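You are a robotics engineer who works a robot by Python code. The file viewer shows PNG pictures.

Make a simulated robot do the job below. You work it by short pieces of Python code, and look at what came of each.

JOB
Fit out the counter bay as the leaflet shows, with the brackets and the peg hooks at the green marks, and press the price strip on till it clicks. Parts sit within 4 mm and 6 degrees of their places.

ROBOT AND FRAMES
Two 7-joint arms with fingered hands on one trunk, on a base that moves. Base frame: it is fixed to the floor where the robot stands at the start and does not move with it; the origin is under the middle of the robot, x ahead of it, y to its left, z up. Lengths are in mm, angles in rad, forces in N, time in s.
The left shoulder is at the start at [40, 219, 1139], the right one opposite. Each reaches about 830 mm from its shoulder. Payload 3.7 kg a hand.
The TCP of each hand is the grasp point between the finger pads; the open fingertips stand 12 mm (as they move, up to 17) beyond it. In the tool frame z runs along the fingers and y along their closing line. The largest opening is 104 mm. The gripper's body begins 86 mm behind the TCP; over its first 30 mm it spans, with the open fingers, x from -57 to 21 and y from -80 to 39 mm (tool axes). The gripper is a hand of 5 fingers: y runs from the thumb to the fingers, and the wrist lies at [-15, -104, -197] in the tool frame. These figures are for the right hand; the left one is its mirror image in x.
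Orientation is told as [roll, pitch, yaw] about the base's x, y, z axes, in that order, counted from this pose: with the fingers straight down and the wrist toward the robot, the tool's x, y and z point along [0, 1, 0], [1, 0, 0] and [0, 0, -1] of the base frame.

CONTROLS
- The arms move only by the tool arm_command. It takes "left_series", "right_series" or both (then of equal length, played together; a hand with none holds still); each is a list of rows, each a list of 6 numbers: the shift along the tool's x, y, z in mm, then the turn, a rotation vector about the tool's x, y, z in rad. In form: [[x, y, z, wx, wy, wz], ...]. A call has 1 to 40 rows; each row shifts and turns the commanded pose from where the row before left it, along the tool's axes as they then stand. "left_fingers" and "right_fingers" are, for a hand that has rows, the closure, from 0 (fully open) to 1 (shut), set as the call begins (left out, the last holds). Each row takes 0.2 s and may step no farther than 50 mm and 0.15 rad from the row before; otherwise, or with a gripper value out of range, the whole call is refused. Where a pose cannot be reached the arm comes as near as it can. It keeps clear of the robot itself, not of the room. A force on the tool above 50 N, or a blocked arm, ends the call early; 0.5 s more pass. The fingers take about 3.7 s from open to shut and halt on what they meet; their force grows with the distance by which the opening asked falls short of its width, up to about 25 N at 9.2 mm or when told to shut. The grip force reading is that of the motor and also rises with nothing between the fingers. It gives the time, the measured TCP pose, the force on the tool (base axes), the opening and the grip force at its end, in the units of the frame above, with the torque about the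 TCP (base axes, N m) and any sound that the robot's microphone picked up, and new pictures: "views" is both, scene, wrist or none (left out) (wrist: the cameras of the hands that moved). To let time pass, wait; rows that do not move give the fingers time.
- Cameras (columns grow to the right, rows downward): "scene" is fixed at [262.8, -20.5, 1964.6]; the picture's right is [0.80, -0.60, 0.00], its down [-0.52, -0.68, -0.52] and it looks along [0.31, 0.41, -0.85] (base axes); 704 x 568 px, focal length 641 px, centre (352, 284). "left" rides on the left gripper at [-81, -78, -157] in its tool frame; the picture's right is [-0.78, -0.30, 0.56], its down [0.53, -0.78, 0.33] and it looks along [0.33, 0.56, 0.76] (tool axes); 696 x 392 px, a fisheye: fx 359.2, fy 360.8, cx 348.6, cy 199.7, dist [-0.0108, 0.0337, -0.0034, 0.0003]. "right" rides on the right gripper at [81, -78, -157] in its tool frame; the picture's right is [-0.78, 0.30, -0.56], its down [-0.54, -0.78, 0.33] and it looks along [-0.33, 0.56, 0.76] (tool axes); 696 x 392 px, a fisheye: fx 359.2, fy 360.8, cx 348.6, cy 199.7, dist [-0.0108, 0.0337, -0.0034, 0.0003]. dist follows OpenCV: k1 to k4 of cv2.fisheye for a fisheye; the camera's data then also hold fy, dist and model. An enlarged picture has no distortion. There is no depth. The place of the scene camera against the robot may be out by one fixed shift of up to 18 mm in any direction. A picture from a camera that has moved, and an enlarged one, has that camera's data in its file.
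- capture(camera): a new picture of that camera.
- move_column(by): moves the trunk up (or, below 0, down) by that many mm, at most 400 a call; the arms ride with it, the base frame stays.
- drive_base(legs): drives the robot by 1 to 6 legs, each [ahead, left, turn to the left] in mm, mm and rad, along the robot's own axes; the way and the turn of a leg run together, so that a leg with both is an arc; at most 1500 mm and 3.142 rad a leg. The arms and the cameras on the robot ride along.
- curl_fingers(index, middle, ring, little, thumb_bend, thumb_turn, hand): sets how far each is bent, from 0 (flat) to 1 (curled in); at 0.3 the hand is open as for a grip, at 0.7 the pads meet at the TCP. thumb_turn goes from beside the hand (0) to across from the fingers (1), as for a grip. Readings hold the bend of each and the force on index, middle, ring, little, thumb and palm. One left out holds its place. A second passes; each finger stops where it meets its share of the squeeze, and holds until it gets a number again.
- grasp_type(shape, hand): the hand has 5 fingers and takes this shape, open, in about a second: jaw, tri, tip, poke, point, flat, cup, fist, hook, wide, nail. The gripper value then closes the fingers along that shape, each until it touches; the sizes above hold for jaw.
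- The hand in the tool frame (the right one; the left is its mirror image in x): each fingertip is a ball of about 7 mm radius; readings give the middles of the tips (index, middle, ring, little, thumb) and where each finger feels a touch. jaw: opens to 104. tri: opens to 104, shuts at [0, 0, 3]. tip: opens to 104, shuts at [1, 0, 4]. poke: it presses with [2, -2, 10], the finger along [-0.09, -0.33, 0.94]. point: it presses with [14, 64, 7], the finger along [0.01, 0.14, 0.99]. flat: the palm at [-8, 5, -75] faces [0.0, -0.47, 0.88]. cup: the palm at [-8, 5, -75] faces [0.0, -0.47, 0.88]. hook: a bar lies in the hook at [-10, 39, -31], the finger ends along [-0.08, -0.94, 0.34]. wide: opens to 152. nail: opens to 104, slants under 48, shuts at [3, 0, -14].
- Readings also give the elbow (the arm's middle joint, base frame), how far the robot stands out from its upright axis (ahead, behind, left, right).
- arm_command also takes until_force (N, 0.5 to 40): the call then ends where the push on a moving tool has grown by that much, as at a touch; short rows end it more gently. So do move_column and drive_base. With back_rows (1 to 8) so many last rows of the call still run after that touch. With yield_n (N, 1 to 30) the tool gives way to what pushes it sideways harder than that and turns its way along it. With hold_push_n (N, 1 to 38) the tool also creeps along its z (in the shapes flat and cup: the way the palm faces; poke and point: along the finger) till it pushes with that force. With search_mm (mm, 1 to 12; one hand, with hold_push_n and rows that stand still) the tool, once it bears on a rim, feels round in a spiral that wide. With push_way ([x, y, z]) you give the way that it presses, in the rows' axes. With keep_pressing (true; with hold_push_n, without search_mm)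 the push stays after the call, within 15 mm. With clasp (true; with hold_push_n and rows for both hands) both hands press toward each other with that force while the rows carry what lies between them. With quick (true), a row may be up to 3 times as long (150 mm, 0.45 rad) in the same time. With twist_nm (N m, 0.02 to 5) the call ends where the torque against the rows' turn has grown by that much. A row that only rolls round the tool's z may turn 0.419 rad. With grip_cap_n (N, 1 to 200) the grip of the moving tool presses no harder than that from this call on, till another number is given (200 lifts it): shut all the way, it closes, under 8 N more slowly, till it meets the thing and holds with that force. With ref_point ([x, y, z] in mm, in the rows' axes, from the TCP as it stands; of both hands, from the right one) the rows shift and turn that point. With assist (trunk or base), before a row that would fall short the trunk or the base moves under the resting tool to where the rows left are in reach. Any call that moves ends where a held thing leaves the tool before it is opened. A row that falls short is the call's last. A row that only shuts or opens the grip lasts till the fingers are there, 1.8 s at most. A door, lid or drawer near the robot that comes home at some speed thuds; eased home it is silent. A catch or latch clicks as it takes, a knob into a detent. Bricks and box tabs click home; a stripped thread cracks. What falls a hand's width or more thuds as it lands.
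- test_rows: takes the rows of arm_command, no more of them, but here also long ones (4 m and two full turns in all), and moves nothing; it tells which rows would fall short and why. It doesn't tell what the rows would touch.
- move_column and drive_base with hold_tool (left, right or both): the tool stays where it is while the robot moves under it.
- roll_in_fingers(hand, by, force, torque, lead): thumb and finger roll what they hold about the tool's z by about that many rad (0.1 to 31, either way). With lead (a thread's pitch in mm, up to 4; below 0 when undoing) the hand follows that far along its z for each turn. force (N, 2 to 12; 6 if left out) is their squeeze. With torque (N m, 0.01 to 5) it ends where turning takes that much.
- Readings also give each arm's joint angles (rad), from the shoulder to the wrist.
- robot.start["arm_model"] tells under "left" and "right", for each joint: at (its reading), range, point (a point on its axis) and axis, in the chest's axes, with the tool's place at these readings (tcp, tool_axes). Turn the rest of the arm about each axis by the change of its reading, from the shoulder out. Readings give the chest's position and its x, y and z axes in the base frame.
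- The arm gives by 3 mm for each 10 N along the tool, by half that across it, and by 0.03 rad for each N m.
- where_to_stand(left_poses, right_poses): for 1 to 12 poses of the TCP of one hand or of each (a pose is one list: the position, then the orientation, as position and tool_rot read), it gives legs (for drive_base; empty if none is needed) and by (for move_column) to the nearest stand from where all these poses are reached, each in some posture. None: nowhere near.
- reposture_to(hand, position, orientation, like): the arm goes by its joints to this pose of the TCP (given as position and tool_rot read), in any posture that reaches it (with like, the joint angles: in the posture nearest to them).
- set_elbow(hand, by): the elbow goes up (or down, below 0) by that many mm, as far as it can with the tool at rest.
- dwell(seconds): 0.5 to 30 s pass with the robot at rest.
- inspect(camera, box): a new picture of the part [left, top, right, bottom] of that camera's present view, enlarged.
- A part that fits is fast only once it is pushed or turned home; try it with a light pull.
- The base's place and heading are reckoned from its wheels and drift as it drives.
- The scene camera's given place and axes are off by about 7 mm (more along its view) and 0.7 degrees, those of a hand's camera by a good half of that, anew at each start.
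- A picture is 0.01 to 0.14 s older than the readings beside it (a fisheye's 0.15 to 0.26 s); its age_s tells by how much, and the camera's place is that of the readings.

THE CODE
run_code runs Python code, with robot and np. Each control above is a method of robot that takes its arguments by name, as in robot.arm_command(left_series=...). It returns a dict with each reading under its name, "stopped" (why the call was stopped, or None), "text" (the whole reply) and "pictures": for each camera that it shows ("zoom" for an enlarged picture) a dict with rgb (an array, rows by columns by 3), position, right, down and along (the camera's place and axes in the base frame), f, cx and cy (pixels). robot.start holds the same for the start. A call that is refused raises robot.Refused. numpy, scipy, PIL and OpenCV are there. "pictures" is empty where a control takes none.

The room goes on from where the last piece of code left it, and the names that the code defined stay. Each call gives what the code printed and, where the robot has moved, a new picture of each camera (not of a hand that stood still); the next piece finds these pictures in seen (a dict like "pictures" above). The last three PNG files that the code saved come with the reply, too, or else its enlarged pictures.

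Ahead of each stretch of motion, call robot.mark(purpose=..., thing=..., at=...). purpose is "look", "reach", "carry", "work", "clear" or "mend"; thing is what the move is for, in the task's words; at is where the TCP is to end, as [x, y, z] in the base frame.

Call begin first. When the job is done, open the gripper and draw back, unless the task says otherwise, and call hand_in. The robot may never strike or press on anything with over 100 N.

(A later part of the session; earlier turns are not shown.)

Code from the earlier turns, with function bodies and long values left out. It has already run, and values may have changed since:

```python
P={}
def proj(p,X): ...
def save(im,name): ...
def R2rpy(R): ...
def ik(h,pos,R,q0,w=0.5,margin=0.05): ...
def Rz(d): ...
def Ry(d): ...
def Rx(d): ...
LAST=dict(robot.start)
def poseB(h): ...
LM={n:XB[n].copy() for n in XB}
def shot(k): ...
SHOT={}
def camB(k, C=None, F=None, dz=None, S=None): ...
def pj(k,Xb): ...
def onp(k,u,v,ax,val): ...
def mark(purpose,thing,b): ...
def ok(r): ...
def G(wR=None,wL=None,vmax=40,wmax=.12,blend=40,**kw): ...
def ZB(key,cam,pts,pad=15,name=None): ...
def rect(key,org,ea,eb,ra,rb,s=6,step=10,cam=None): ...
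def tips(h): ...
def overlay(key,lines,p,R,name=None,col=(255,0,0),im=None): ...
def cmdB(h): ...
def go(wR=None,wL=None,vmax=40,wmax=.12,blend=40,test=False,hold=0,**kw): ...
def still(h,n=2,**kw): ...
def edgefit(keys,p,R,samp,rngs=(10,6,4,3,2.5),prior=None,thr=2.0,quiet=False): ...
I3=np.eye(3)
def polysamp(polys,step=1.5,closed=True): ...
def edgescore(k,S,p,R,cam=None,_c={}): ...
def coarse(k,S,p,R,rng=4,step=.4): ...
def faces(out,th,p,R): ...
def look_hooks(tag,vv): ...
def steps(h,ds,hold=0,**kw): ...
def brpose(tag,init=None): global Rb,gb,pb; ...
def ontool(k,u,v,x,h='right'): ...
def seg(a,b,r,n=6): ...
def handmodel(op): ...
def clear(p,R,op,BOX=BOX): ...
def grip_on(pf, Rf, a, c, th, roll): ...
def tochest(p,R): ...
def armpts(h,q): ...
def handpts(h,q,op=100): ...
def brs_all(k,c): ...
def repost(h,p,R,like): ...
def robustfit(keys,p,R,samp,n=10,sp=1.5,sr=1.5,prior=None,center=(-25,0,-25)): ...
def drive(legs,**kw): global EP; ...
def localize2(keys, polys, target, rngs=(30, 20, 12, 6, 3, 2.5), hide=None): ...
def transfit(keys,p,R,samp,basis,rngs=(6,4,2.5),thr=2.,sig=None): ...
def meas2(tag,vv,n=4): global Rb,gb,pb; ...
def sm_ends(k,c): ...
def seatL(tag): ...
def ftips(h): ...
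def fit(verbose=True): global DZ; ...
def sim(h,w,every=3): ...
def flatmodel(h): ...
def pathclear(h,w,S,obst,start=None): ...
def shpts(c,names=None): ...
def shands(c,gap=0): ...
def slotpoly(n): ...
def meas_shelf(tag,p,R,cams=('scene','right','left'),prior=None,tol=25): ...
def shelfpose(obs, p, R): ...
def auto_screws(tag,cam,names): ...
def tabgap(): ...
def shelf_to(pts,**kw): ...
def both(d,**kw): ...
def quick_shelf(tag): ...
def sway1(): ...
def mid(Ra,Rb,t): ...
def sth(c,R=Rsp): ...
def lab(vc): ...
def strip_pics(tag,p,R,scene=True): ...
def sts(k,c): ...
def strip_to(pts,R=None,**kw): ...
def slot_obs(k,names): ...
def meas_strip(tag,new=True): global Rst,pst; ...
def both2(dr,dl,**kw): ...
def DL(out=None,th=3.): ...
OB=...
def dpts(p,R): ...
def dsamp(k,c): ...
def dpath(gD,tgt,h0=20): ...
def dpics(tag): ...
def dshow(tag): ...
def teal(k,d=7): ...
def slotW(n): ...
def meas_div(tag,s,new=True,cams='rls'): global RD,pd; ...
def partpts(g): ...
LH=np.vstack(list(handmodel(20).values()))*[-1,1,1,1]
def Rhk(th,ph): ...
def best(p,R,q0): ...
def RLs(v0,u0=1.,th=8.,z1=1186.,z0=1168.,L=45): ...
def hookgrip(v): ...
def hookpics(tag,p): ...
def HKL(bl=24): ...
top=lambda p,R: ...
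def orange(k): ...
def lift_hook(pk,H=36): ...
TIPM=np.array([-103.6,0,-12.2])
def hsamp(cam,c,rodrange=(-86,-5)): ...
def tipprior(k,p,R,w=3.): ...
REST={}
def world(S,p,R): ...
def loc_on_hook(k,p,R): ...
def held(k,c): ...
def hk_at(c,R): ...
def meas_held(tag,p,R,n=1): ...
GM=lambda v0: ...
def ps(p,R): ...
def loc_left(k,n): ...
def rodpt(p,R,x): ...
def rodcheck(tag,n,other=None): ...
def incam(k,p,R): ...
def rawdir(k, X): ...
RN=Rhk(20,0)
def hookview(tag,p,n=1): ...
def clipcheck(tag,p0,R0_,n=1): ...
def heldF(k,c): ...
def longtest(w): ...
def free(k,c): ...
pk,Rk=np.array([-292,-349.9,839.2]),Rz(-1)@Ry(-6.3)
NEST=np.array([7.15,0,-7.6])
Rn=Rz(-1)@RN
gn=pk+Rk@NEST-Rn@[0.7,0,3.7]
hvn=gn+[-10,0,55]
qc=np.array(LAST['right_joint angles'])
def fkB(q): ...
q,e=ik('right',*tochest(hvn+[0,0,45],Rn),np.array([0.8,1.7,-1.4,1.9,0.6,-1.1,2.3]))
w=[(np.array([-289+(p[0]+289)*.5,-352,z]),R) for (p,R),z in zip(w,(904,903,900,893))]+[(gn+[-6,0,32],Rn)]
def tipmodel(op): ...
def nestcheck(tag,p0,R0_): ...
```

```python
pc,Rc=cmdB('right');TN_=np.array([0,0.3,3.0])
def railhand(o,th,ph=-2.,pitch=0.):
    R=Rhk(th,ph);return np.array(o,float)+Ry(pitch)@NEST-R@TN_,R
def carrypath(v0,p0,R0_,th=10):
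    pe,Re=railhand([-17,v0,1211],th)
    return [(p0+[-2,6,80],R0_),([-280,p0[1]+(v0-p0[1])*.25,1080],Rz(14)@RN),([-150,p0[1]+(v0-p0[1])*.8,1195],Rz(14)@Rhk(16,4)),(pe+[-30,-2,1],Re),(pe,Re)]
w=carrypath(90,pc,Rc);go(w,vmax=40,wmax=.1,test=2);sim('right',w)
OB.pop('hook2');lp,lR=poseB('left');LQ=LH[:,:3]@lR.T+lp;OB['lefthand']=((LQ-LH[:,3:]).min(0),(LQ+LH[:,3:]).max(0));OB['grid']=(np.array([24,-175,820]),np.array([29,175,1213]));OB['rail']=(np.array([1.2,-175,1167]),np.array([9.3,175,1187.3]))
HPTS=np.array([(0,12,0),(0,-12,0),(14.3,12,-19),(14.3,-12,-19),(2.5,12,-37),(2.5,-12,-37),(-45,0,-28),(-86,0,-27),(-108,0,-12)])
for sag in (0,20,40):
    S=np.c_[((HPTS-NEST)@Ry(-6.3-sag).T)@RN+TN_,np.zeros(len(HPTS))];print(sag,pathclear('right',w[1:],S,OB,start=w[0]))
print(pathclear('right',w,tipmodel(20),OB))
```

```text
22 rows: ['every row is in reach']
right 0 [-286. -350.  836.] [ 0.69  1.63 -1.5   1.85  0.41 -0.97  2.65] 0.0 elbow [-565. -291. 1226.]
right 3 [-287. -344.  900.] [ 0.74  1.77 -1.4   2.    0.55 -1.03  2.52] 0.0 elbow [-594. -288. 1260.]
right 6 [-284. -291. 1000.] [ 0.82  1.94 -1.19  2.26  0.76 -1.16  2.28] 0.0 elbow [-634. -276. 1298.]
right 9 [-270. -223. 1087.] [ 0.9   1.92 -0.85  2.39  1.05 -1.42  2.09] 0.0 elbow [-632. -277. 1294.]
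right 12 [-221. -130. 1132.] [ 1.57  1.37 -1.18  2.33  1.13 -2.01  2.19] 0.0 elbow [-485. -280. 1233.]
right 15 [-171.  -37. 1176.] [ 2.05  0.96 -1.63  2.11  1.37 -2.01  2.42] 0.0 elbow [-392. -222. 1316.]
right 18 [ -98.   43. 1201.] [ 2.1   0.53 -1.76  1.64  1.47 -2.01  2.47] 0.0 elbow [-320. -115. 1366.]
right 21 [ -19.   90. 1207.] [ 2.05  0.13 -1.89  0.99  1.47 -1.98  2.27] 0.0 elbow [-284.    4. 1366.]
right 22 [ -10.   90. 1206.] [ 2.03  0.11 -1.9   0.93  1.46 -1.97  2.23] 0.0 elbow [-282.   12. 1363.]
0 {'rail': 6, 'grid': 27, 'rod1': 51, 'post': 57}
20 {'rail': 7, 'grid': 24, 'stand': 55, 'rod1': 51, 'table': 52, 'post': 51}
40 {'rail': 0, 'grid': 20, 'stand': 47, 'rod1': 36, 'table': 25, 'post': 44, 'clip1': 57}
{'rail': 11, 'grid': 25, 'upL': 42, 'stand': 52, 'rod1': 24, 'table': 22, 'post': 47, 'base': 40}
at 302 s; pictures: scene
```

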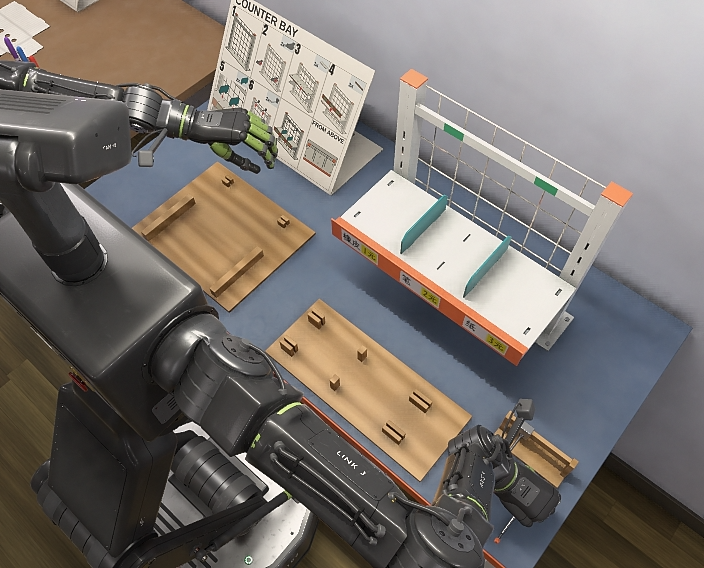

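```python
def carrypath(v0,p0,R0_,th=10):
    pe,Re=railhand([-17,v0,1211],th)
    return [(p0+[-2,6,85],R0_),([-275,p0[1]+(v0-p0[1])*.25,1085],Rz(28)@Rhk(20,8)),([-150,p0[1]+(v0-p0[1])*.8,1195],Rz(28)@Rhk(18,10)),(pe+[-32,-3,1],Rz(5)@Re),(pe,Re)]
w=carrypath(90,pc,Rc);assert ok(go(w,vmax=40,wmax=.1,test=2));sim('right',w)
S=np.c_[((HPTS-NEST)@Ry(-26.3).T)@RN+TN_,np.zeros(len(HPTS))];print(pathclear('right',w[1:],S,OB,start=w[0]),pathclear('right',w,tipmodel(20),OB))
def quickpitch(tag):
    p,R=poseB('right');n=p+R@TN_;ZB(tag,'left',[n+[20,0,20],n+[-125,0,20],n+[-125,0,-60],n+[20,0,-60]],2,'-')
    best_=None
    for o,a in orange(tag):
        X=onp(tag,*o,1,n[1])-n;e=abs(np.hypot(X[0],X[2])-110.8)+(100 if np.linalg.norm(o-pj(tag,[LM['tip1']])[0])<15 and HOOK1 else 0)
        if a>300 and (best_ is None or e<best_[0]): best_=(e,np.degrees(np.arctan2(X[2],-X[0])-np.arctan2(-4.6,110.75)))
    return best_
HOOK1=True
mark('carry','peg hook',railhand([-2,90,1202],10)[0])
r=G([(pc+[-1,1,30],Rc)],vmax=12,hold=1);tips('right')
qp=quickpitch('n2c');print(qp,LAST['time_s']);save(P['n2c']['rgb'],'c.png')
if qp and qp[0]<6 and qp[1]>-15 and 18<LAST['right_width']<22.5:
    r=go(w,vmax=40,wmax=.1,hold=3);tips('right')
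    def railpics(tag,v0):
        pts=[[-30,v0-30,1165],[-30,v0+30,1165],[20,v0-30,1222],[20,v0+30,1222],[-30,v0-30,1222],[20,v0+30,1165]]
        ZB(tag+'l','left',pts,3,'-');ZB(tag+'r','right',pts,3,'-');ZB(tag+'lw','left',pts+[[-135,v0,1205],[-125,v0,1150]],3,'-');ZB(tag+'s','scene',pts,3,'-')
    railpics('n2d',90)
    save(np.hstack([P['n2dl']['rgb'],P['n2dlw']['rgb']]),'a.png');save(P['n2dr']['rgb'],'b.png')
```

```text
23 rows: ['every row is in reach']
right 0 [-286. -350.  836.] [ 0.69  1.63 -1.5   1.85  0.41 -0.97  2.65] 0.0 elbow [-565. -291. 1226.]
right 3 [-287. -344.  902.] [ 0.74  1.77 -1.4   2.    0.55 -1.03  2.51] 0.0 elbow [-595. -288. 1261.]
right 6 [-281. -291. 1004.] [ 0.81  2.   -1.17  2.2   0.9  -0.98  2.08] 0.0 elbow [-645. -270. 1311.]
right 9 [-265. -221. 1092.] [ 0.85  2.03 -0.84  2.26  1.32 -1.1   1.71] 0.0 elbow [-655. -265. 1320.]
right 12 [-216. -125. 1137.] [ 1.01  1.41 -0.53  2.26  1.22 -1.86  1.87] 0.0 elbow [-507. -285. 1208.]
right 15 [-166.  -28. 1181.] [ 1.69  1.03 -1.15  2.1   1.3  -2.01  2.11] 0.0 elbow [-391. -236. 1256.]
right 18 [ -94.   47. 1201.] [ 2.    0.59 -1.6   1.68  1.37 -2.01  2.32] 0.0 elbow [-318. -132. 1340.]
right 21 [ -19.   90. 1207.] [ 2.02  0.16 -1.83  1.02  1.41 -2.    2.26] 0.0 elbow [-282.   -2. 1360.]
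right 22 [ -10.   90. 1206.] [ 2.01  0.11 -1.84  0.93  1.4  -2.    2.23] 0.0 elbow [-279.   10. 1357.]
{'rail': 7, 'grid': 24, 'stand': 56, 'rod1': 54, 'table': 57, 'post': 52} {'rail': 11, 'grid': 25, 'upL': 42, 'stand': 52, 'rod1': 24, 'table': 22, 'post': 47, 'base': 40}
t 302.8 stopped: None []
  right p [-285.4 -348.9  866.4] err [1.6 0.1 0.7] rpy [ 19.7   0.2 -91.3] F [ 0.3  0.  -0.2] M [-0.01  0.02  0.01] w 19.8 ff [3.7, 0.0, 0.1, 0.0, 3.4, 0.1] q [ 0.71  1.7  -1.45  1.91  0.49 -0.99  2.58]
right [[0.0, 16.8, 3.5], [-8.6, -4.0, -54.8], [-23.8, -5.8, -62.3], [-36.3, -6.6, -68.4], [0.2, -15.2, 2.3]] [0.62, 0.98, 1.0, 1.0, 0.64, 1.0] 3.9 {'right_touch': [[0.2, 14.5, 3.0], None, None, None, [-0.4, -9.9, 2.2]]}
(np.float64(2.9365348004855036), np.float64(-13.168230360512652)) 302.8
t 308.7 stopped: None []
  right p [  -8.3   89.9 1205.4] err [ 2.1 -0.5 -1. ] rpy [  9.9  -1.9 -89.8] F [ 0.  -0.2 -0.4] M [-0.01 -0.02  0.  ] w 17.9 ff [5.2, 0.0, 0.1, 0.0, 4.1, 0.0] q [ 2.05  0.13 -1.92  0.95  1.48 -1.96  2.24]
right [[0.0, 17.1, 3.5], [-8.6, -3.2, -55.9], [-25.1, -4.5, -62.7], [-35.9, -6.5, -69.5], [0.2, -15.2, 2.3]] [0.62, 0.99, 1.0, 1.0, 0.64, 1.0] 4.3 {'right_touch': [[-0.3, 14.0, 3.4], None, None, None, [0.5, -10.0, 2.5]]}
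at 309 s; pictures: scene, right, c.png, a.png, b.png
```

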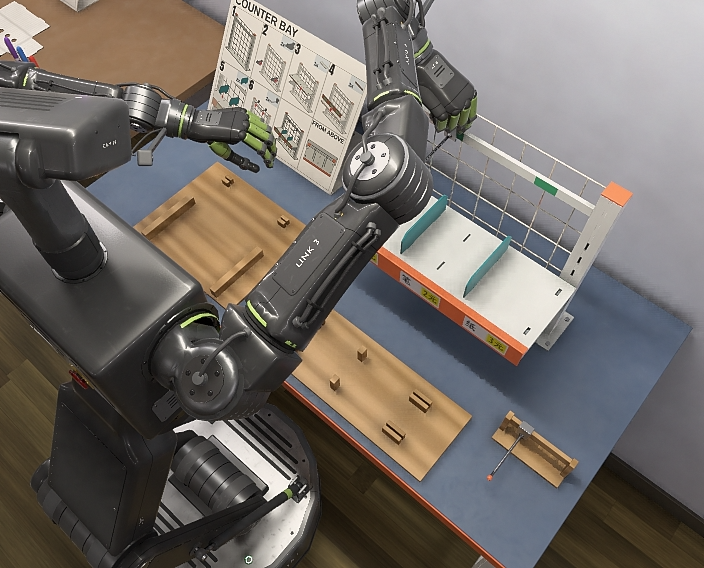

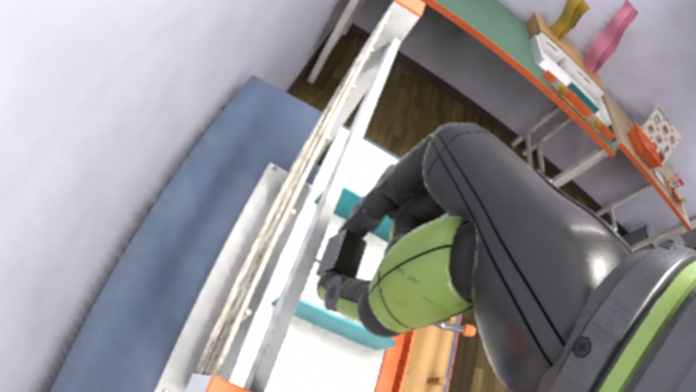

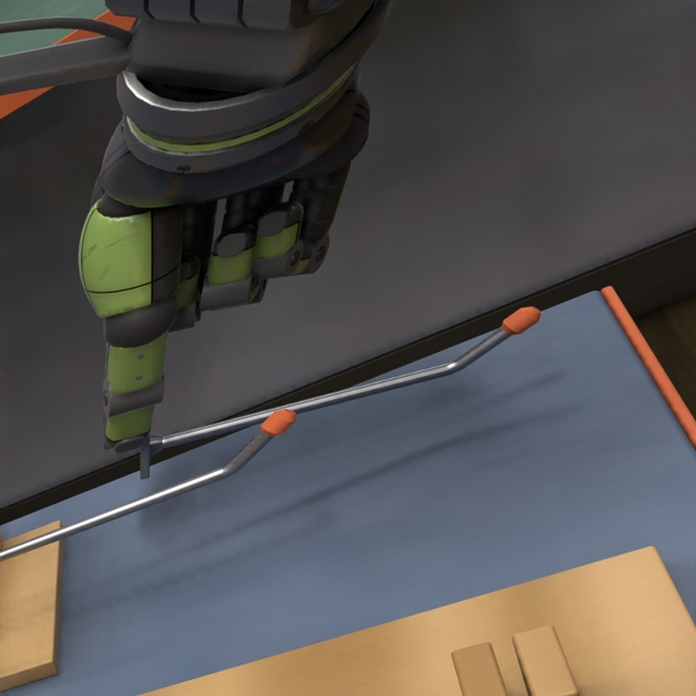

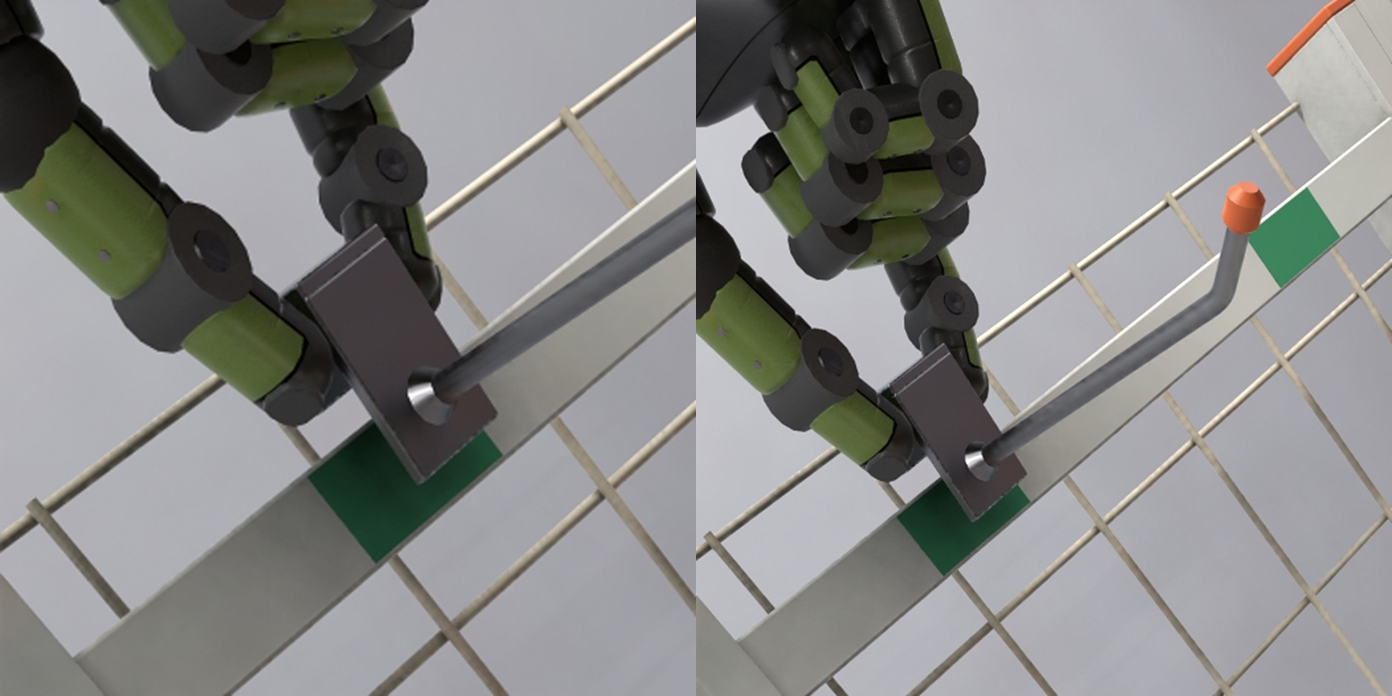

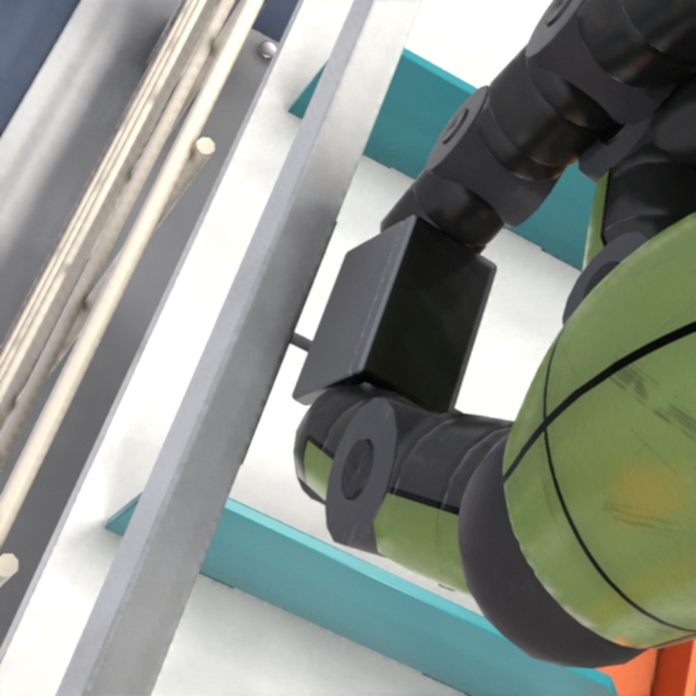

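```python
def railsamp(v0):
    return polysamp([[(u,v0-55,z),(u,v0+55,z)] for u,z in [(1.25,1187.2),(9.25,1187.2),(9.25,1167.2)]],step=1.,closed=False)
def railfit(tag,v0,p,R,rngs=(14,9,5,3,2.5)):
    S=polysamp([GM(v0)],step=.6);S=S[(S[:,2]<1168.5)|(abs(S[:,1]-v0)>19.5)|(S[:,1]>v0+13)]
    sl=localize2([tag+'l'],S,[1,v0,1177])[0]
    k=tag+'r';SHOT.pop(shot(k),None);c0=camB(k);c=c0['position'].copy();S=railsamp(v0);S[:,:3]-=c
    du=max((edgescore(k,S,c+[d,0,0],I3,c0),d) for d in np.arange(-4,4.01,.2))[1]
    pp=transfit([k],c+[du,0,0],I3,lambda k,_:S,[[1,0,0]],rngs=(4,2.5),thr=3);SHOT[shot(k)]=np.r_[np.stack([c0['right'],c0['down'],c0['along']])@(c-pp),0,0,0]
    print(' cam shifts',sl.round(2),(c-pp).round(2))
    ot=max([o for o in orange(tag+'lw') if o[1]<3000],key=lambda a:-np.linalg.norm(a[0]-pj(tag+'lw',[p+R@TIPM])[0]))[0];cl=camB(tag+'lw')
    n=p+R@NEST;a=min((np.linalg.norm(proj(cl,[n+Ry(a)@R@(TIPM-NEST)])[0]-ot),a) for a in np.arange(-30,30,.2))[1];R=Ry(a)@R;p=n-R@NEST
    def samp(k,c):
        if P[k]['cam']=='left': return polysamp([[(0,11.8,0.2),(0,-11.8,0.2),(0,-11.8,-36.9),(0,11.8,-36.9)]],step=.6)
        return np.vstack([polysamp([[(0,-11.8,0.2),(14.2,-11.8,0.2),(14.2,11.8,0.2),(0,11.8,0.2)]],step=.8),polysamp([[(14.2,11.8,0),(14.2,11.8,-18.8),(14.2,-11.8,-18.8),(14.2,-11.8,0)]],step=.8,closed=False)])
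    p=coarse(tag+'l',samp(tag+'l',0),p,R,rng=4,step=.4)
    p,R=edgefit([tag+'l',tag+'r'],p,R,samp,rngs=rngs,prior=lambda p,R:1.5*(proj(cl,[p+R@TIPM])[0]-ot))
    RLn=RLs(v0,1.25,8,1187.2,1167.2)
    save(np.hstack([overlay(k,HKL(18.8),p,R,im=overlay(k,RLn,np.zeros(3),I3,col=(0,0,255))) for k in (tag+'l',tag+'r')]),'a.png')
    print(' back plate inner lower edge',(p+R@[11.8,12,-18.8]).round(1),(p+R@[11.8,-12,-18.8]).round(1),'front plate inner lower edge',(p+R@[2.5,0,-37]).round(1),'nest',(p+R@NEST).round(1))
    return p,R
pk,Rk=railfit('n2d',90,np.array([-16,90,1211.]),I3)
save(np.hstack([overlay(k,HKL(18.8),pk,Rk)[:568] for k in ('n2dlw','n2ds')]),'b.png')
```

```text
cam shifts [-0.36 -0.38  0.55] [-0.8  0.   0. ]
 n [187, 95] med 0.38 p [ -17.33   90.02 1209.56] rpy [-1.76 -8.88  0.35] sd [0.03 0.05 0.03] [0.15 0.14 0.13]
 back plate inner lower edge [  -2.8  101.5 1192.5] [  -2.8   77.5 1193.2] front plate inner lower edge [  -9.1   88.9 1173.4] nest [  -9.1   89.8 1203.2]
at 309 s; pictures: a.png, b.png
```

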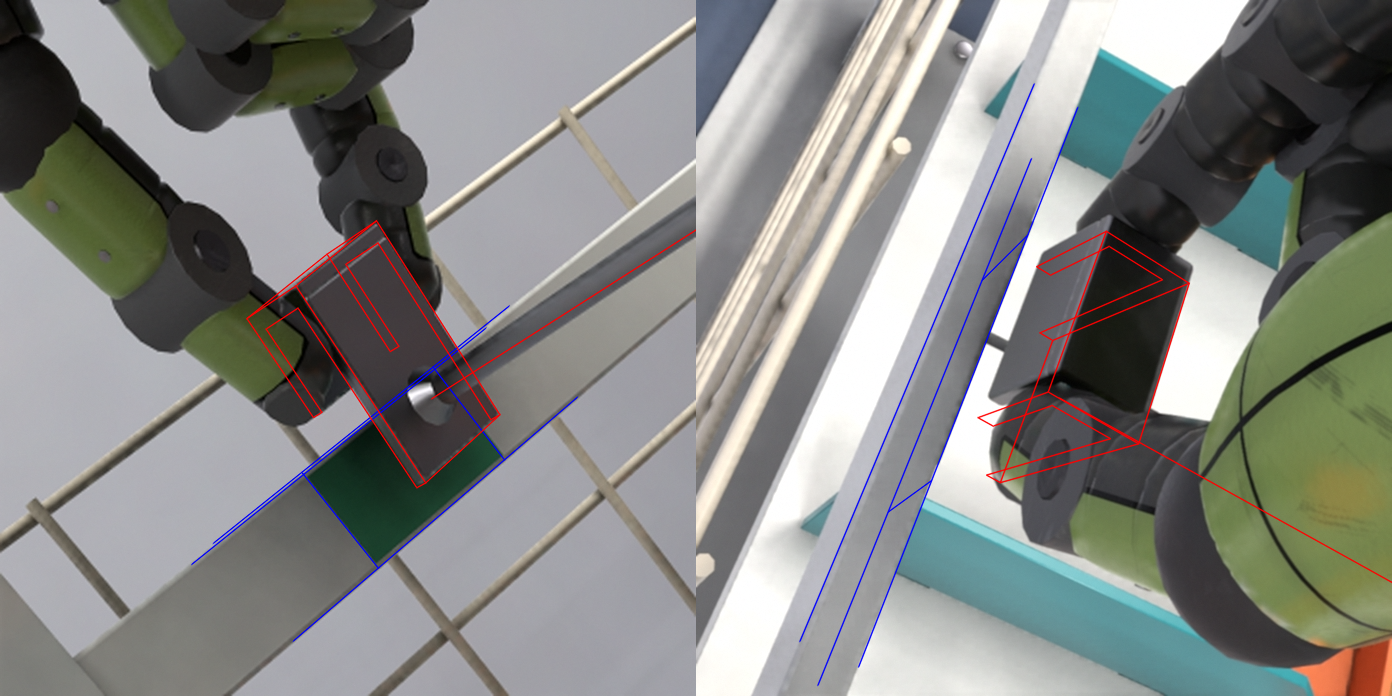

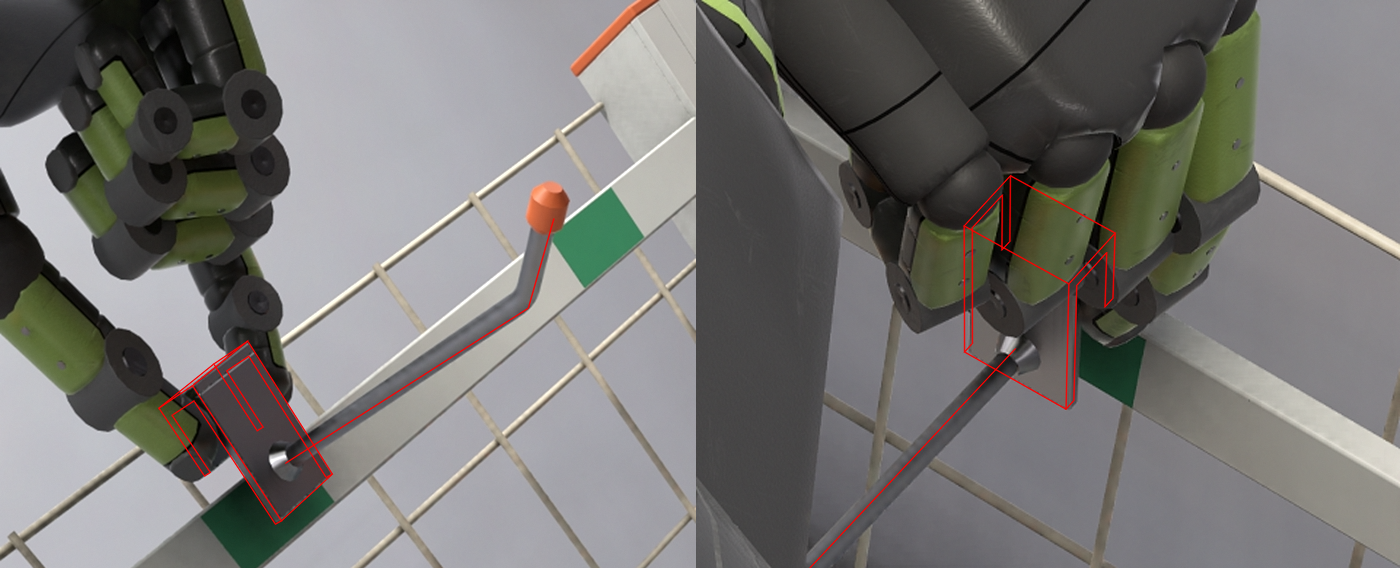

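```python
def nestmove(p,R,nt,D):
    pc,Rc=cmdB('right');n=p+R@NEST;return np.array(nt,float)+D@(pc-n),D@Rc
w=[nestmove(pk,Rk,[6.3,90.1,1202.2],Rx(1.5)@Ry(3.5))]
r=G(w,vmax=3.5,wmax=.03,hold=3);tips('right')
railpics('n2e',90)
def railfit(tag,v0,p,R,rngs=(9,5,3,2.5)):
    S=polysamp([GM(v0)],step=.6);S=S[(S[:,2]<1168.5)|(abs(S[:,1]-v0)>19.5)|(S[:,1]>v0+13)]
    sl=localize2([tag+'l'],S,[1,v0,1177])[0]
    k=tag+'r';SHOT.pop(shot(k),None);c0=camB(k);c=c0['position'].copy();S=railsamp(v0);S[:,:3]-=c
    du=max((edgescore(k,S,c+[d,0,0],I3,c0),d) for d in np.arange(-4,4.01,.2))[1]
    pp=transfit([k],c+[du,0,0],I3,lambda k,_:S,[[1,0,0]],rngs=(4,2.5),thr=3);A_=np.stack([c0['right'],c0['down'],c0['along']]);SHOT[shot(k)]=np.r_[A_@(c-pp),0,0,0]
    ot=max([o for o in orange(tag+'lw') if o[1]<3000],key=lambda a:-np.linalg.norm(a[0]-pj(tag+'lw',[p+R@TIPM])[0]))[0];cl=camB(tag+'lw')
    def samp(k,c):
        if P[k]['cam']=='left': return polysamp([[(0,11.8,0.2),(0,-11.8,0.2),(0,-11.8,-36.7),(0,11.8,-36.7)],[(2.5,11.8,-36.7),(2.5,11.8,-20)]],step=.6,closed=False)
        if P[k]['cam']=='scene': return polysamp([[(2.5,-11.8,-14),(2.5,-11.8,-36.7)],[(0,-11.8,-36.7),(0,11.8,-36.7),(0,11.8,-28)]],step=.6,closed=False)
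        return np.vstack([polysamp([[(0,-11.8,0.2),(14.2,-11.8,0.2),(14.2,11.8,0.2),(0,11.8,0.2)]],step=.8),polysamp([[(14.2,11.8,0),(14.2,11.8,-18.8),(14.2,-11.8,-18.8),(14.2,-11.8,0)]],step=.8,closed=False)])
    for it in range(2):
        n=p+R@NEST;a=min((np.linalg.norm(proj(cl,[n+Ry(a)@R@(TIPM-NEST)])[0]-ot),a) for a in np.arange(-30,30,.2))[1];R=Ry(a)@R;p=n-R@NEST
        p=coarse(tag+'l',samp(tag+'l',0),p,R,rng=3,step=.3)
    cr=camB(k);Sr=samp(k,0);dl=p-cl['position'];dl/=np.linalg.norm(dl)
    _,a,b=max((edgescore(k,Sr,p+a*dl+[0,b,0],R,cr),a,b) for a in np.arange(-5,5.1,.3) for b in np.arange(-6,6.1,.3))
    p=p+a*dl;SHOT[shot(k)]=np.r_[A_@(c-pp-[0,b,0]),0,0,0];print(' cam shifts',sl.round(2),(c-pp-[0,b,0]).round(2))
    p,R=edgefit([tag+'l',tag+'r',tag+'s'],p,R,samp,rngs=rngs,prior=lambda p,R:1.5*(proj(cl,[p+R@TIPM])[0]-ot))
    RLn=RLs(v0,1.25,8,1187.2,1167.2)[1:3]
    save(np.hstack([overlay(k,HKL(18.8),p,R,im=overlay(k,RLn,np.zeros(3),I3,col=(0,0,255))) for k in (tag+'l',tag+'r')]),'a.png')
    save(np.hstack([overlay(k,HKL(18.8),p,R)[:568] for k in (tag+'lw',tag+'s')]),'b.png')
    print(' back plate inner lower edge',(p+R@[11.8,12,-18.8]).round(1),(p+R@[11.8,-12,-18.8]).round(1),'front plate inner lower edge',(p+R@[2.5,0,-37]).round(1),'nest',(p+R@NEST).round(1))
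    return p,R
pk,Rk=railfit('n2e',90,np.array([6.3,90.1,1202.2])-NEST,I3)
```

```text
t 311.0 stopped: None []
  right p [   7.4   89.9 1204.2] err [ 2.2 -0.6 -1.3] rpy [  6.6  -0.6 -90.1] F [-0.4  0.3 -0.3] M [-0.01 -0.01  0.  ] w 17.9 ff [5.0, 0.1, 0.0, 0.0, 4.2, 0.1] q [ 2.    0.05 -1.92  0.73  1.47 -1.96  2.09]
right [[0.0, 17.1, 3.5], [-8.6, -3.2, -55.9], [-25.1, -4.5, -62.7], [-35.9, -6.5, -69.5], [0.2, -15.2, 2.3]] [0.62, 0.99, 1.0, 1.0, 0.64, 1.0] 4.5 {'right_touch': [[0.4, 13.5, 3.0], None, None, None, [-0.4, -10.3, 1.7]]}
 cam shifts [-0.41 -0.42  0.59] [0.49 1.2  0.  ]
 n [159, 147, 74] med 0.5 p [  -2.3    88.18 1209.33] rpy [ 0.35 -2.23  0.48] sd [0.02 0.05 0.02] [0.13 0.09 0.13]
 back plate inner lower edge [  10.1  100.4 1191.1] [  10.3   76.4 1190.9] front plate inner lower edge [   1.6   88.4 1172.5] nest [   5.1   88.3 1202. ]
at 311 s; pictures: scene, right, a.png, b.png
```

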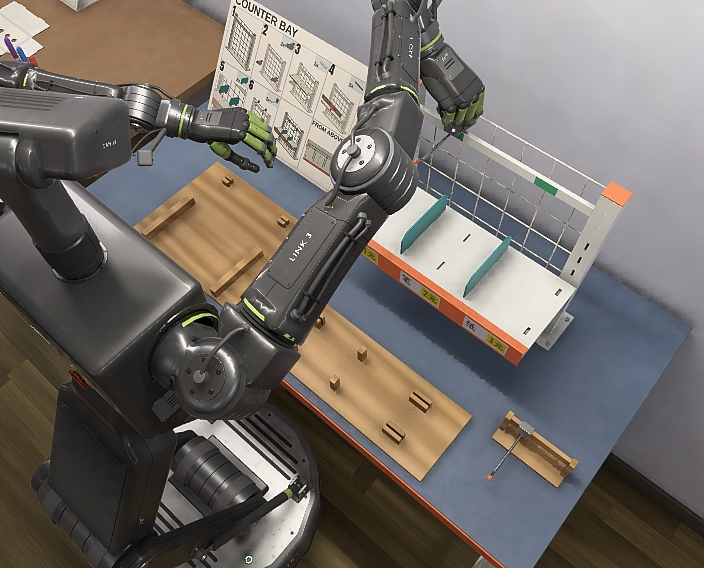

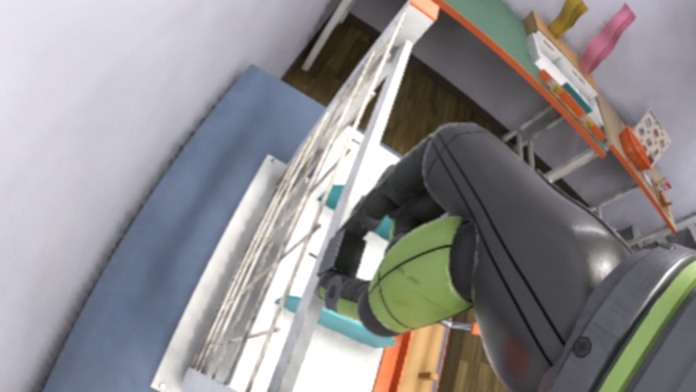

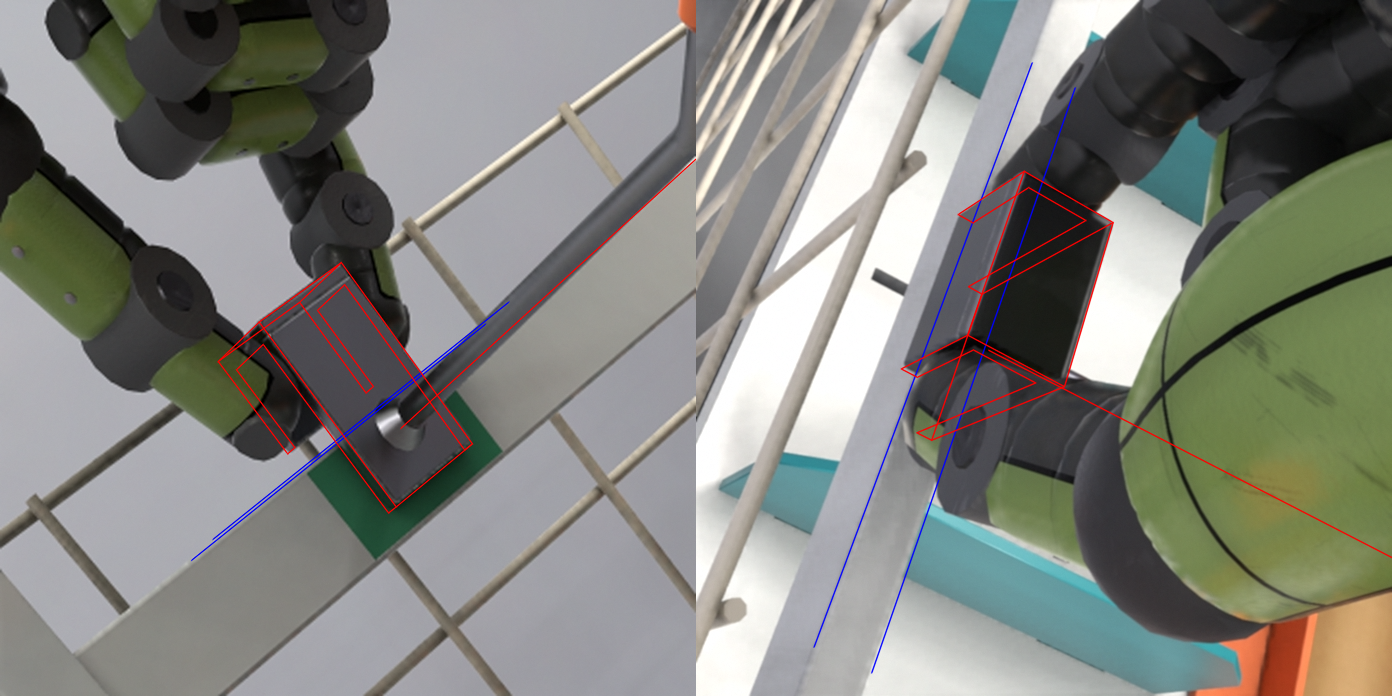

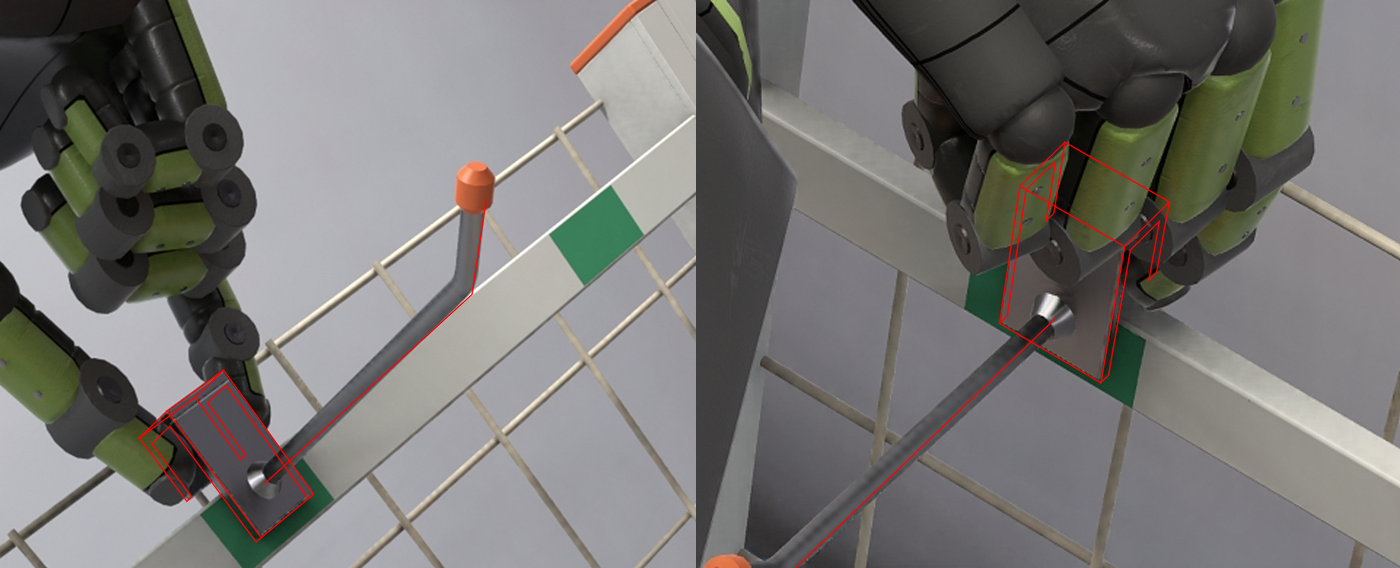

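```python
r=steps('right',[[.4,.8,-.8],[.2,.7,-1.6],[0,.2,-1.8],[0,0,-1.6],[0,0,-1.4],[0,0,-1.2],[0,0,-1.]],hold=3,until_force=3.5);tips('right')
railpics('n2f',90)
pk,Rk=railfit('n2f',90,np.array([5.4,90,1195.5])-NEST,Rz(-.4))
```

```text
t 312.9 stopped: stopped in row 7 (right hand): the force on the tool changed by as much as was asked; the commanded pose now lies on the row's line, as far along as the tool got ["stopped in row 7 (right hand): the force on the tool changed by as much as was asked; the commanded pose now lies on the row's line, as far along as the tool got"]
  right p [   6.6   91.2 1200. ] err [0. 0. 0.] rpy [  6.6  -0.6 -90.1] F [-0.1  0.7  0.4] M [0.01 0.01 0.  ] w 18.9 ff [6.9, 0.0, 0.0, 0.1, 6.7, 0.0] q [ 2.    0.05 -1.92  0.73  1.46 -1.96  2.09]
right [[-0.6, 15.6, 3.8], [-8.6, -2.8, -56.7], [-24.8, -4.3, -64.1], [-37.1, -7.0, -70.3], [0.2, -15.2, 2.3]] [0.62, 1.0, 1.0, 1.0, 0.64, 1.0] 6.0 {'right_touch': [[0.1, 13.6, 3.1], None, None, None, [-0.7, -10.2, 2.8]]}
 cam shifts [-0.26 -0.24  1.49] [-0.88  1.8   0.  ]
 n [145, 140, 65] med 0.48 p [  -1.74   90.07 1204.74] rpy [ 0.13 -1.38  0.09] sd [0.02 0.05 0.03] [0.13 0.08 0.11]
 back plate inner lower edge [  10.5  102.1 1186.3] [  10.5   78.1 1186.2] front plate inner lower edge [   1.7   90.2 1167.8] nest [   5.6   90.1 1197.3]
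at 313 s; pictures: scene, right, a.png, b.png
```

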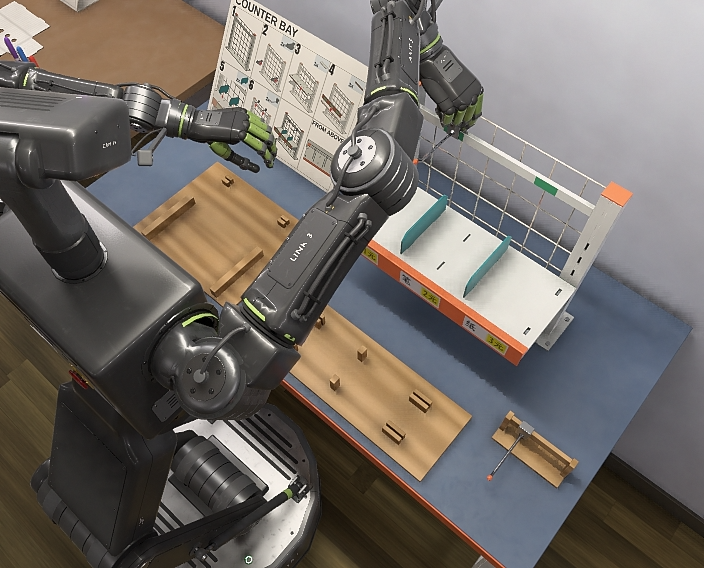

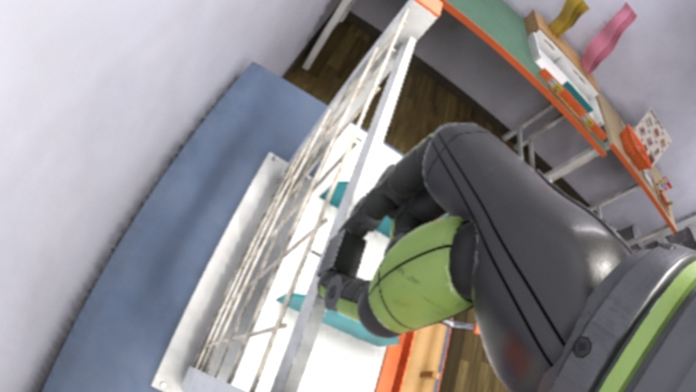

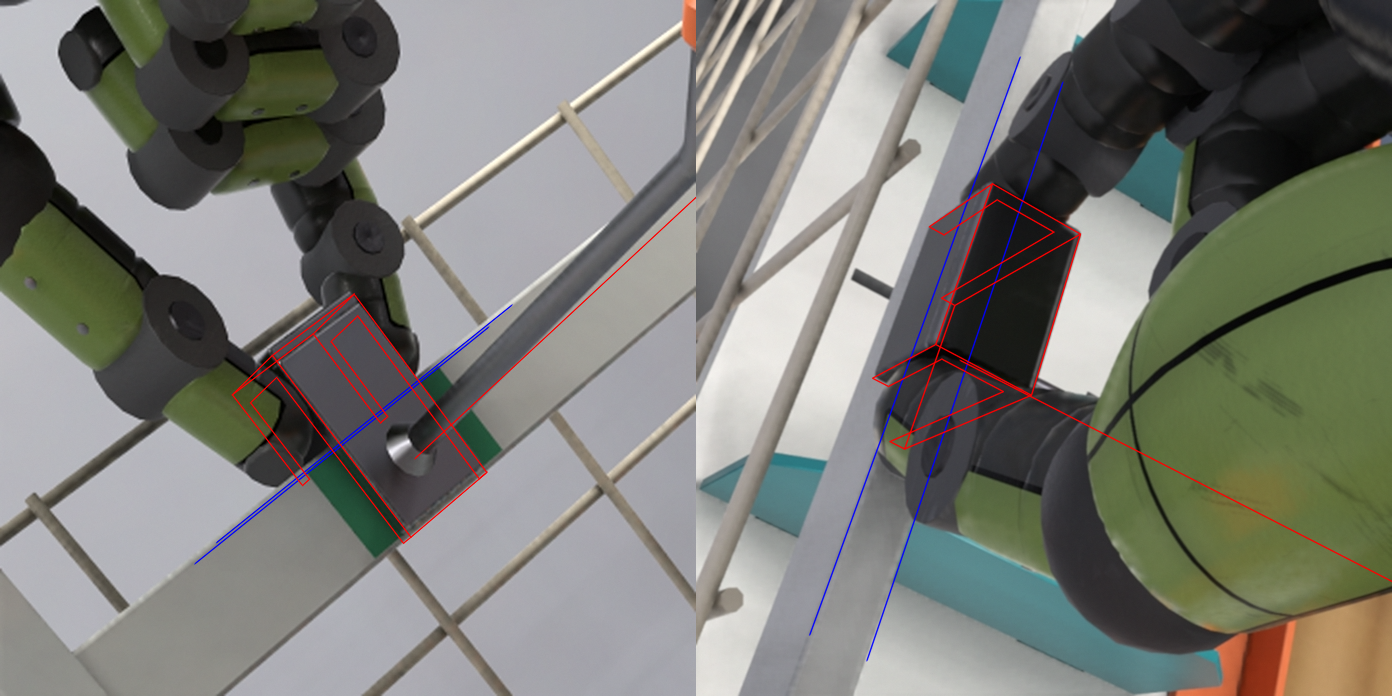

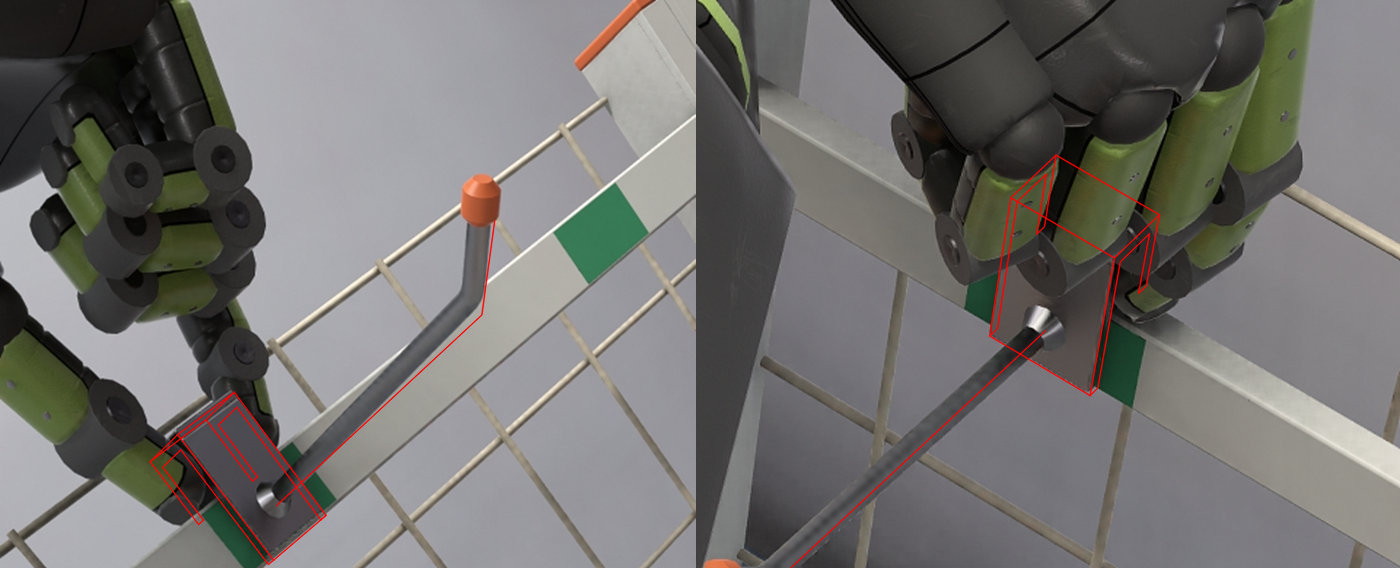

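```python
def closeups(tag,v0):
    ZB(tag+'l3','left',[[0,v0+26,1180],[10,v0+26,1200],[0,v0-26,1180],[10,v0-26,1200]],1,'-')
    ZB(tag+'r3','right',[[16,v0+22,1180],[0,v0+22,1205],[16,v0-22,1180],[0,v0-22,1205]],1,'-')
    save(np.hstack([P[tag+'l3']['rgb'],P[tag+'r3']['rgb']]),'a.png')
    save(np.vstack([rect(tag+'l3',[5.25,0,0],[0,-1,0],[0,0,1],(-v0-35,-v0+35),(1176,1210),s=14,step=5),rect(tag+'l3',[-1.3,0,0],[0,-1,0],[0,0,1],(-v0-35,-v0+35),(1163,1210),s=14,step=5)]),'b.png')
    ZB(tag+'s3','scene',[[0,v0,1180],[14,v0,1205],[0,v0-26,1180],[14,v0-26,1205]],1,'c.png')
closeups('n2f',90)
```

```text
at 313 s; pictures: a.png, b.png, c.png
```

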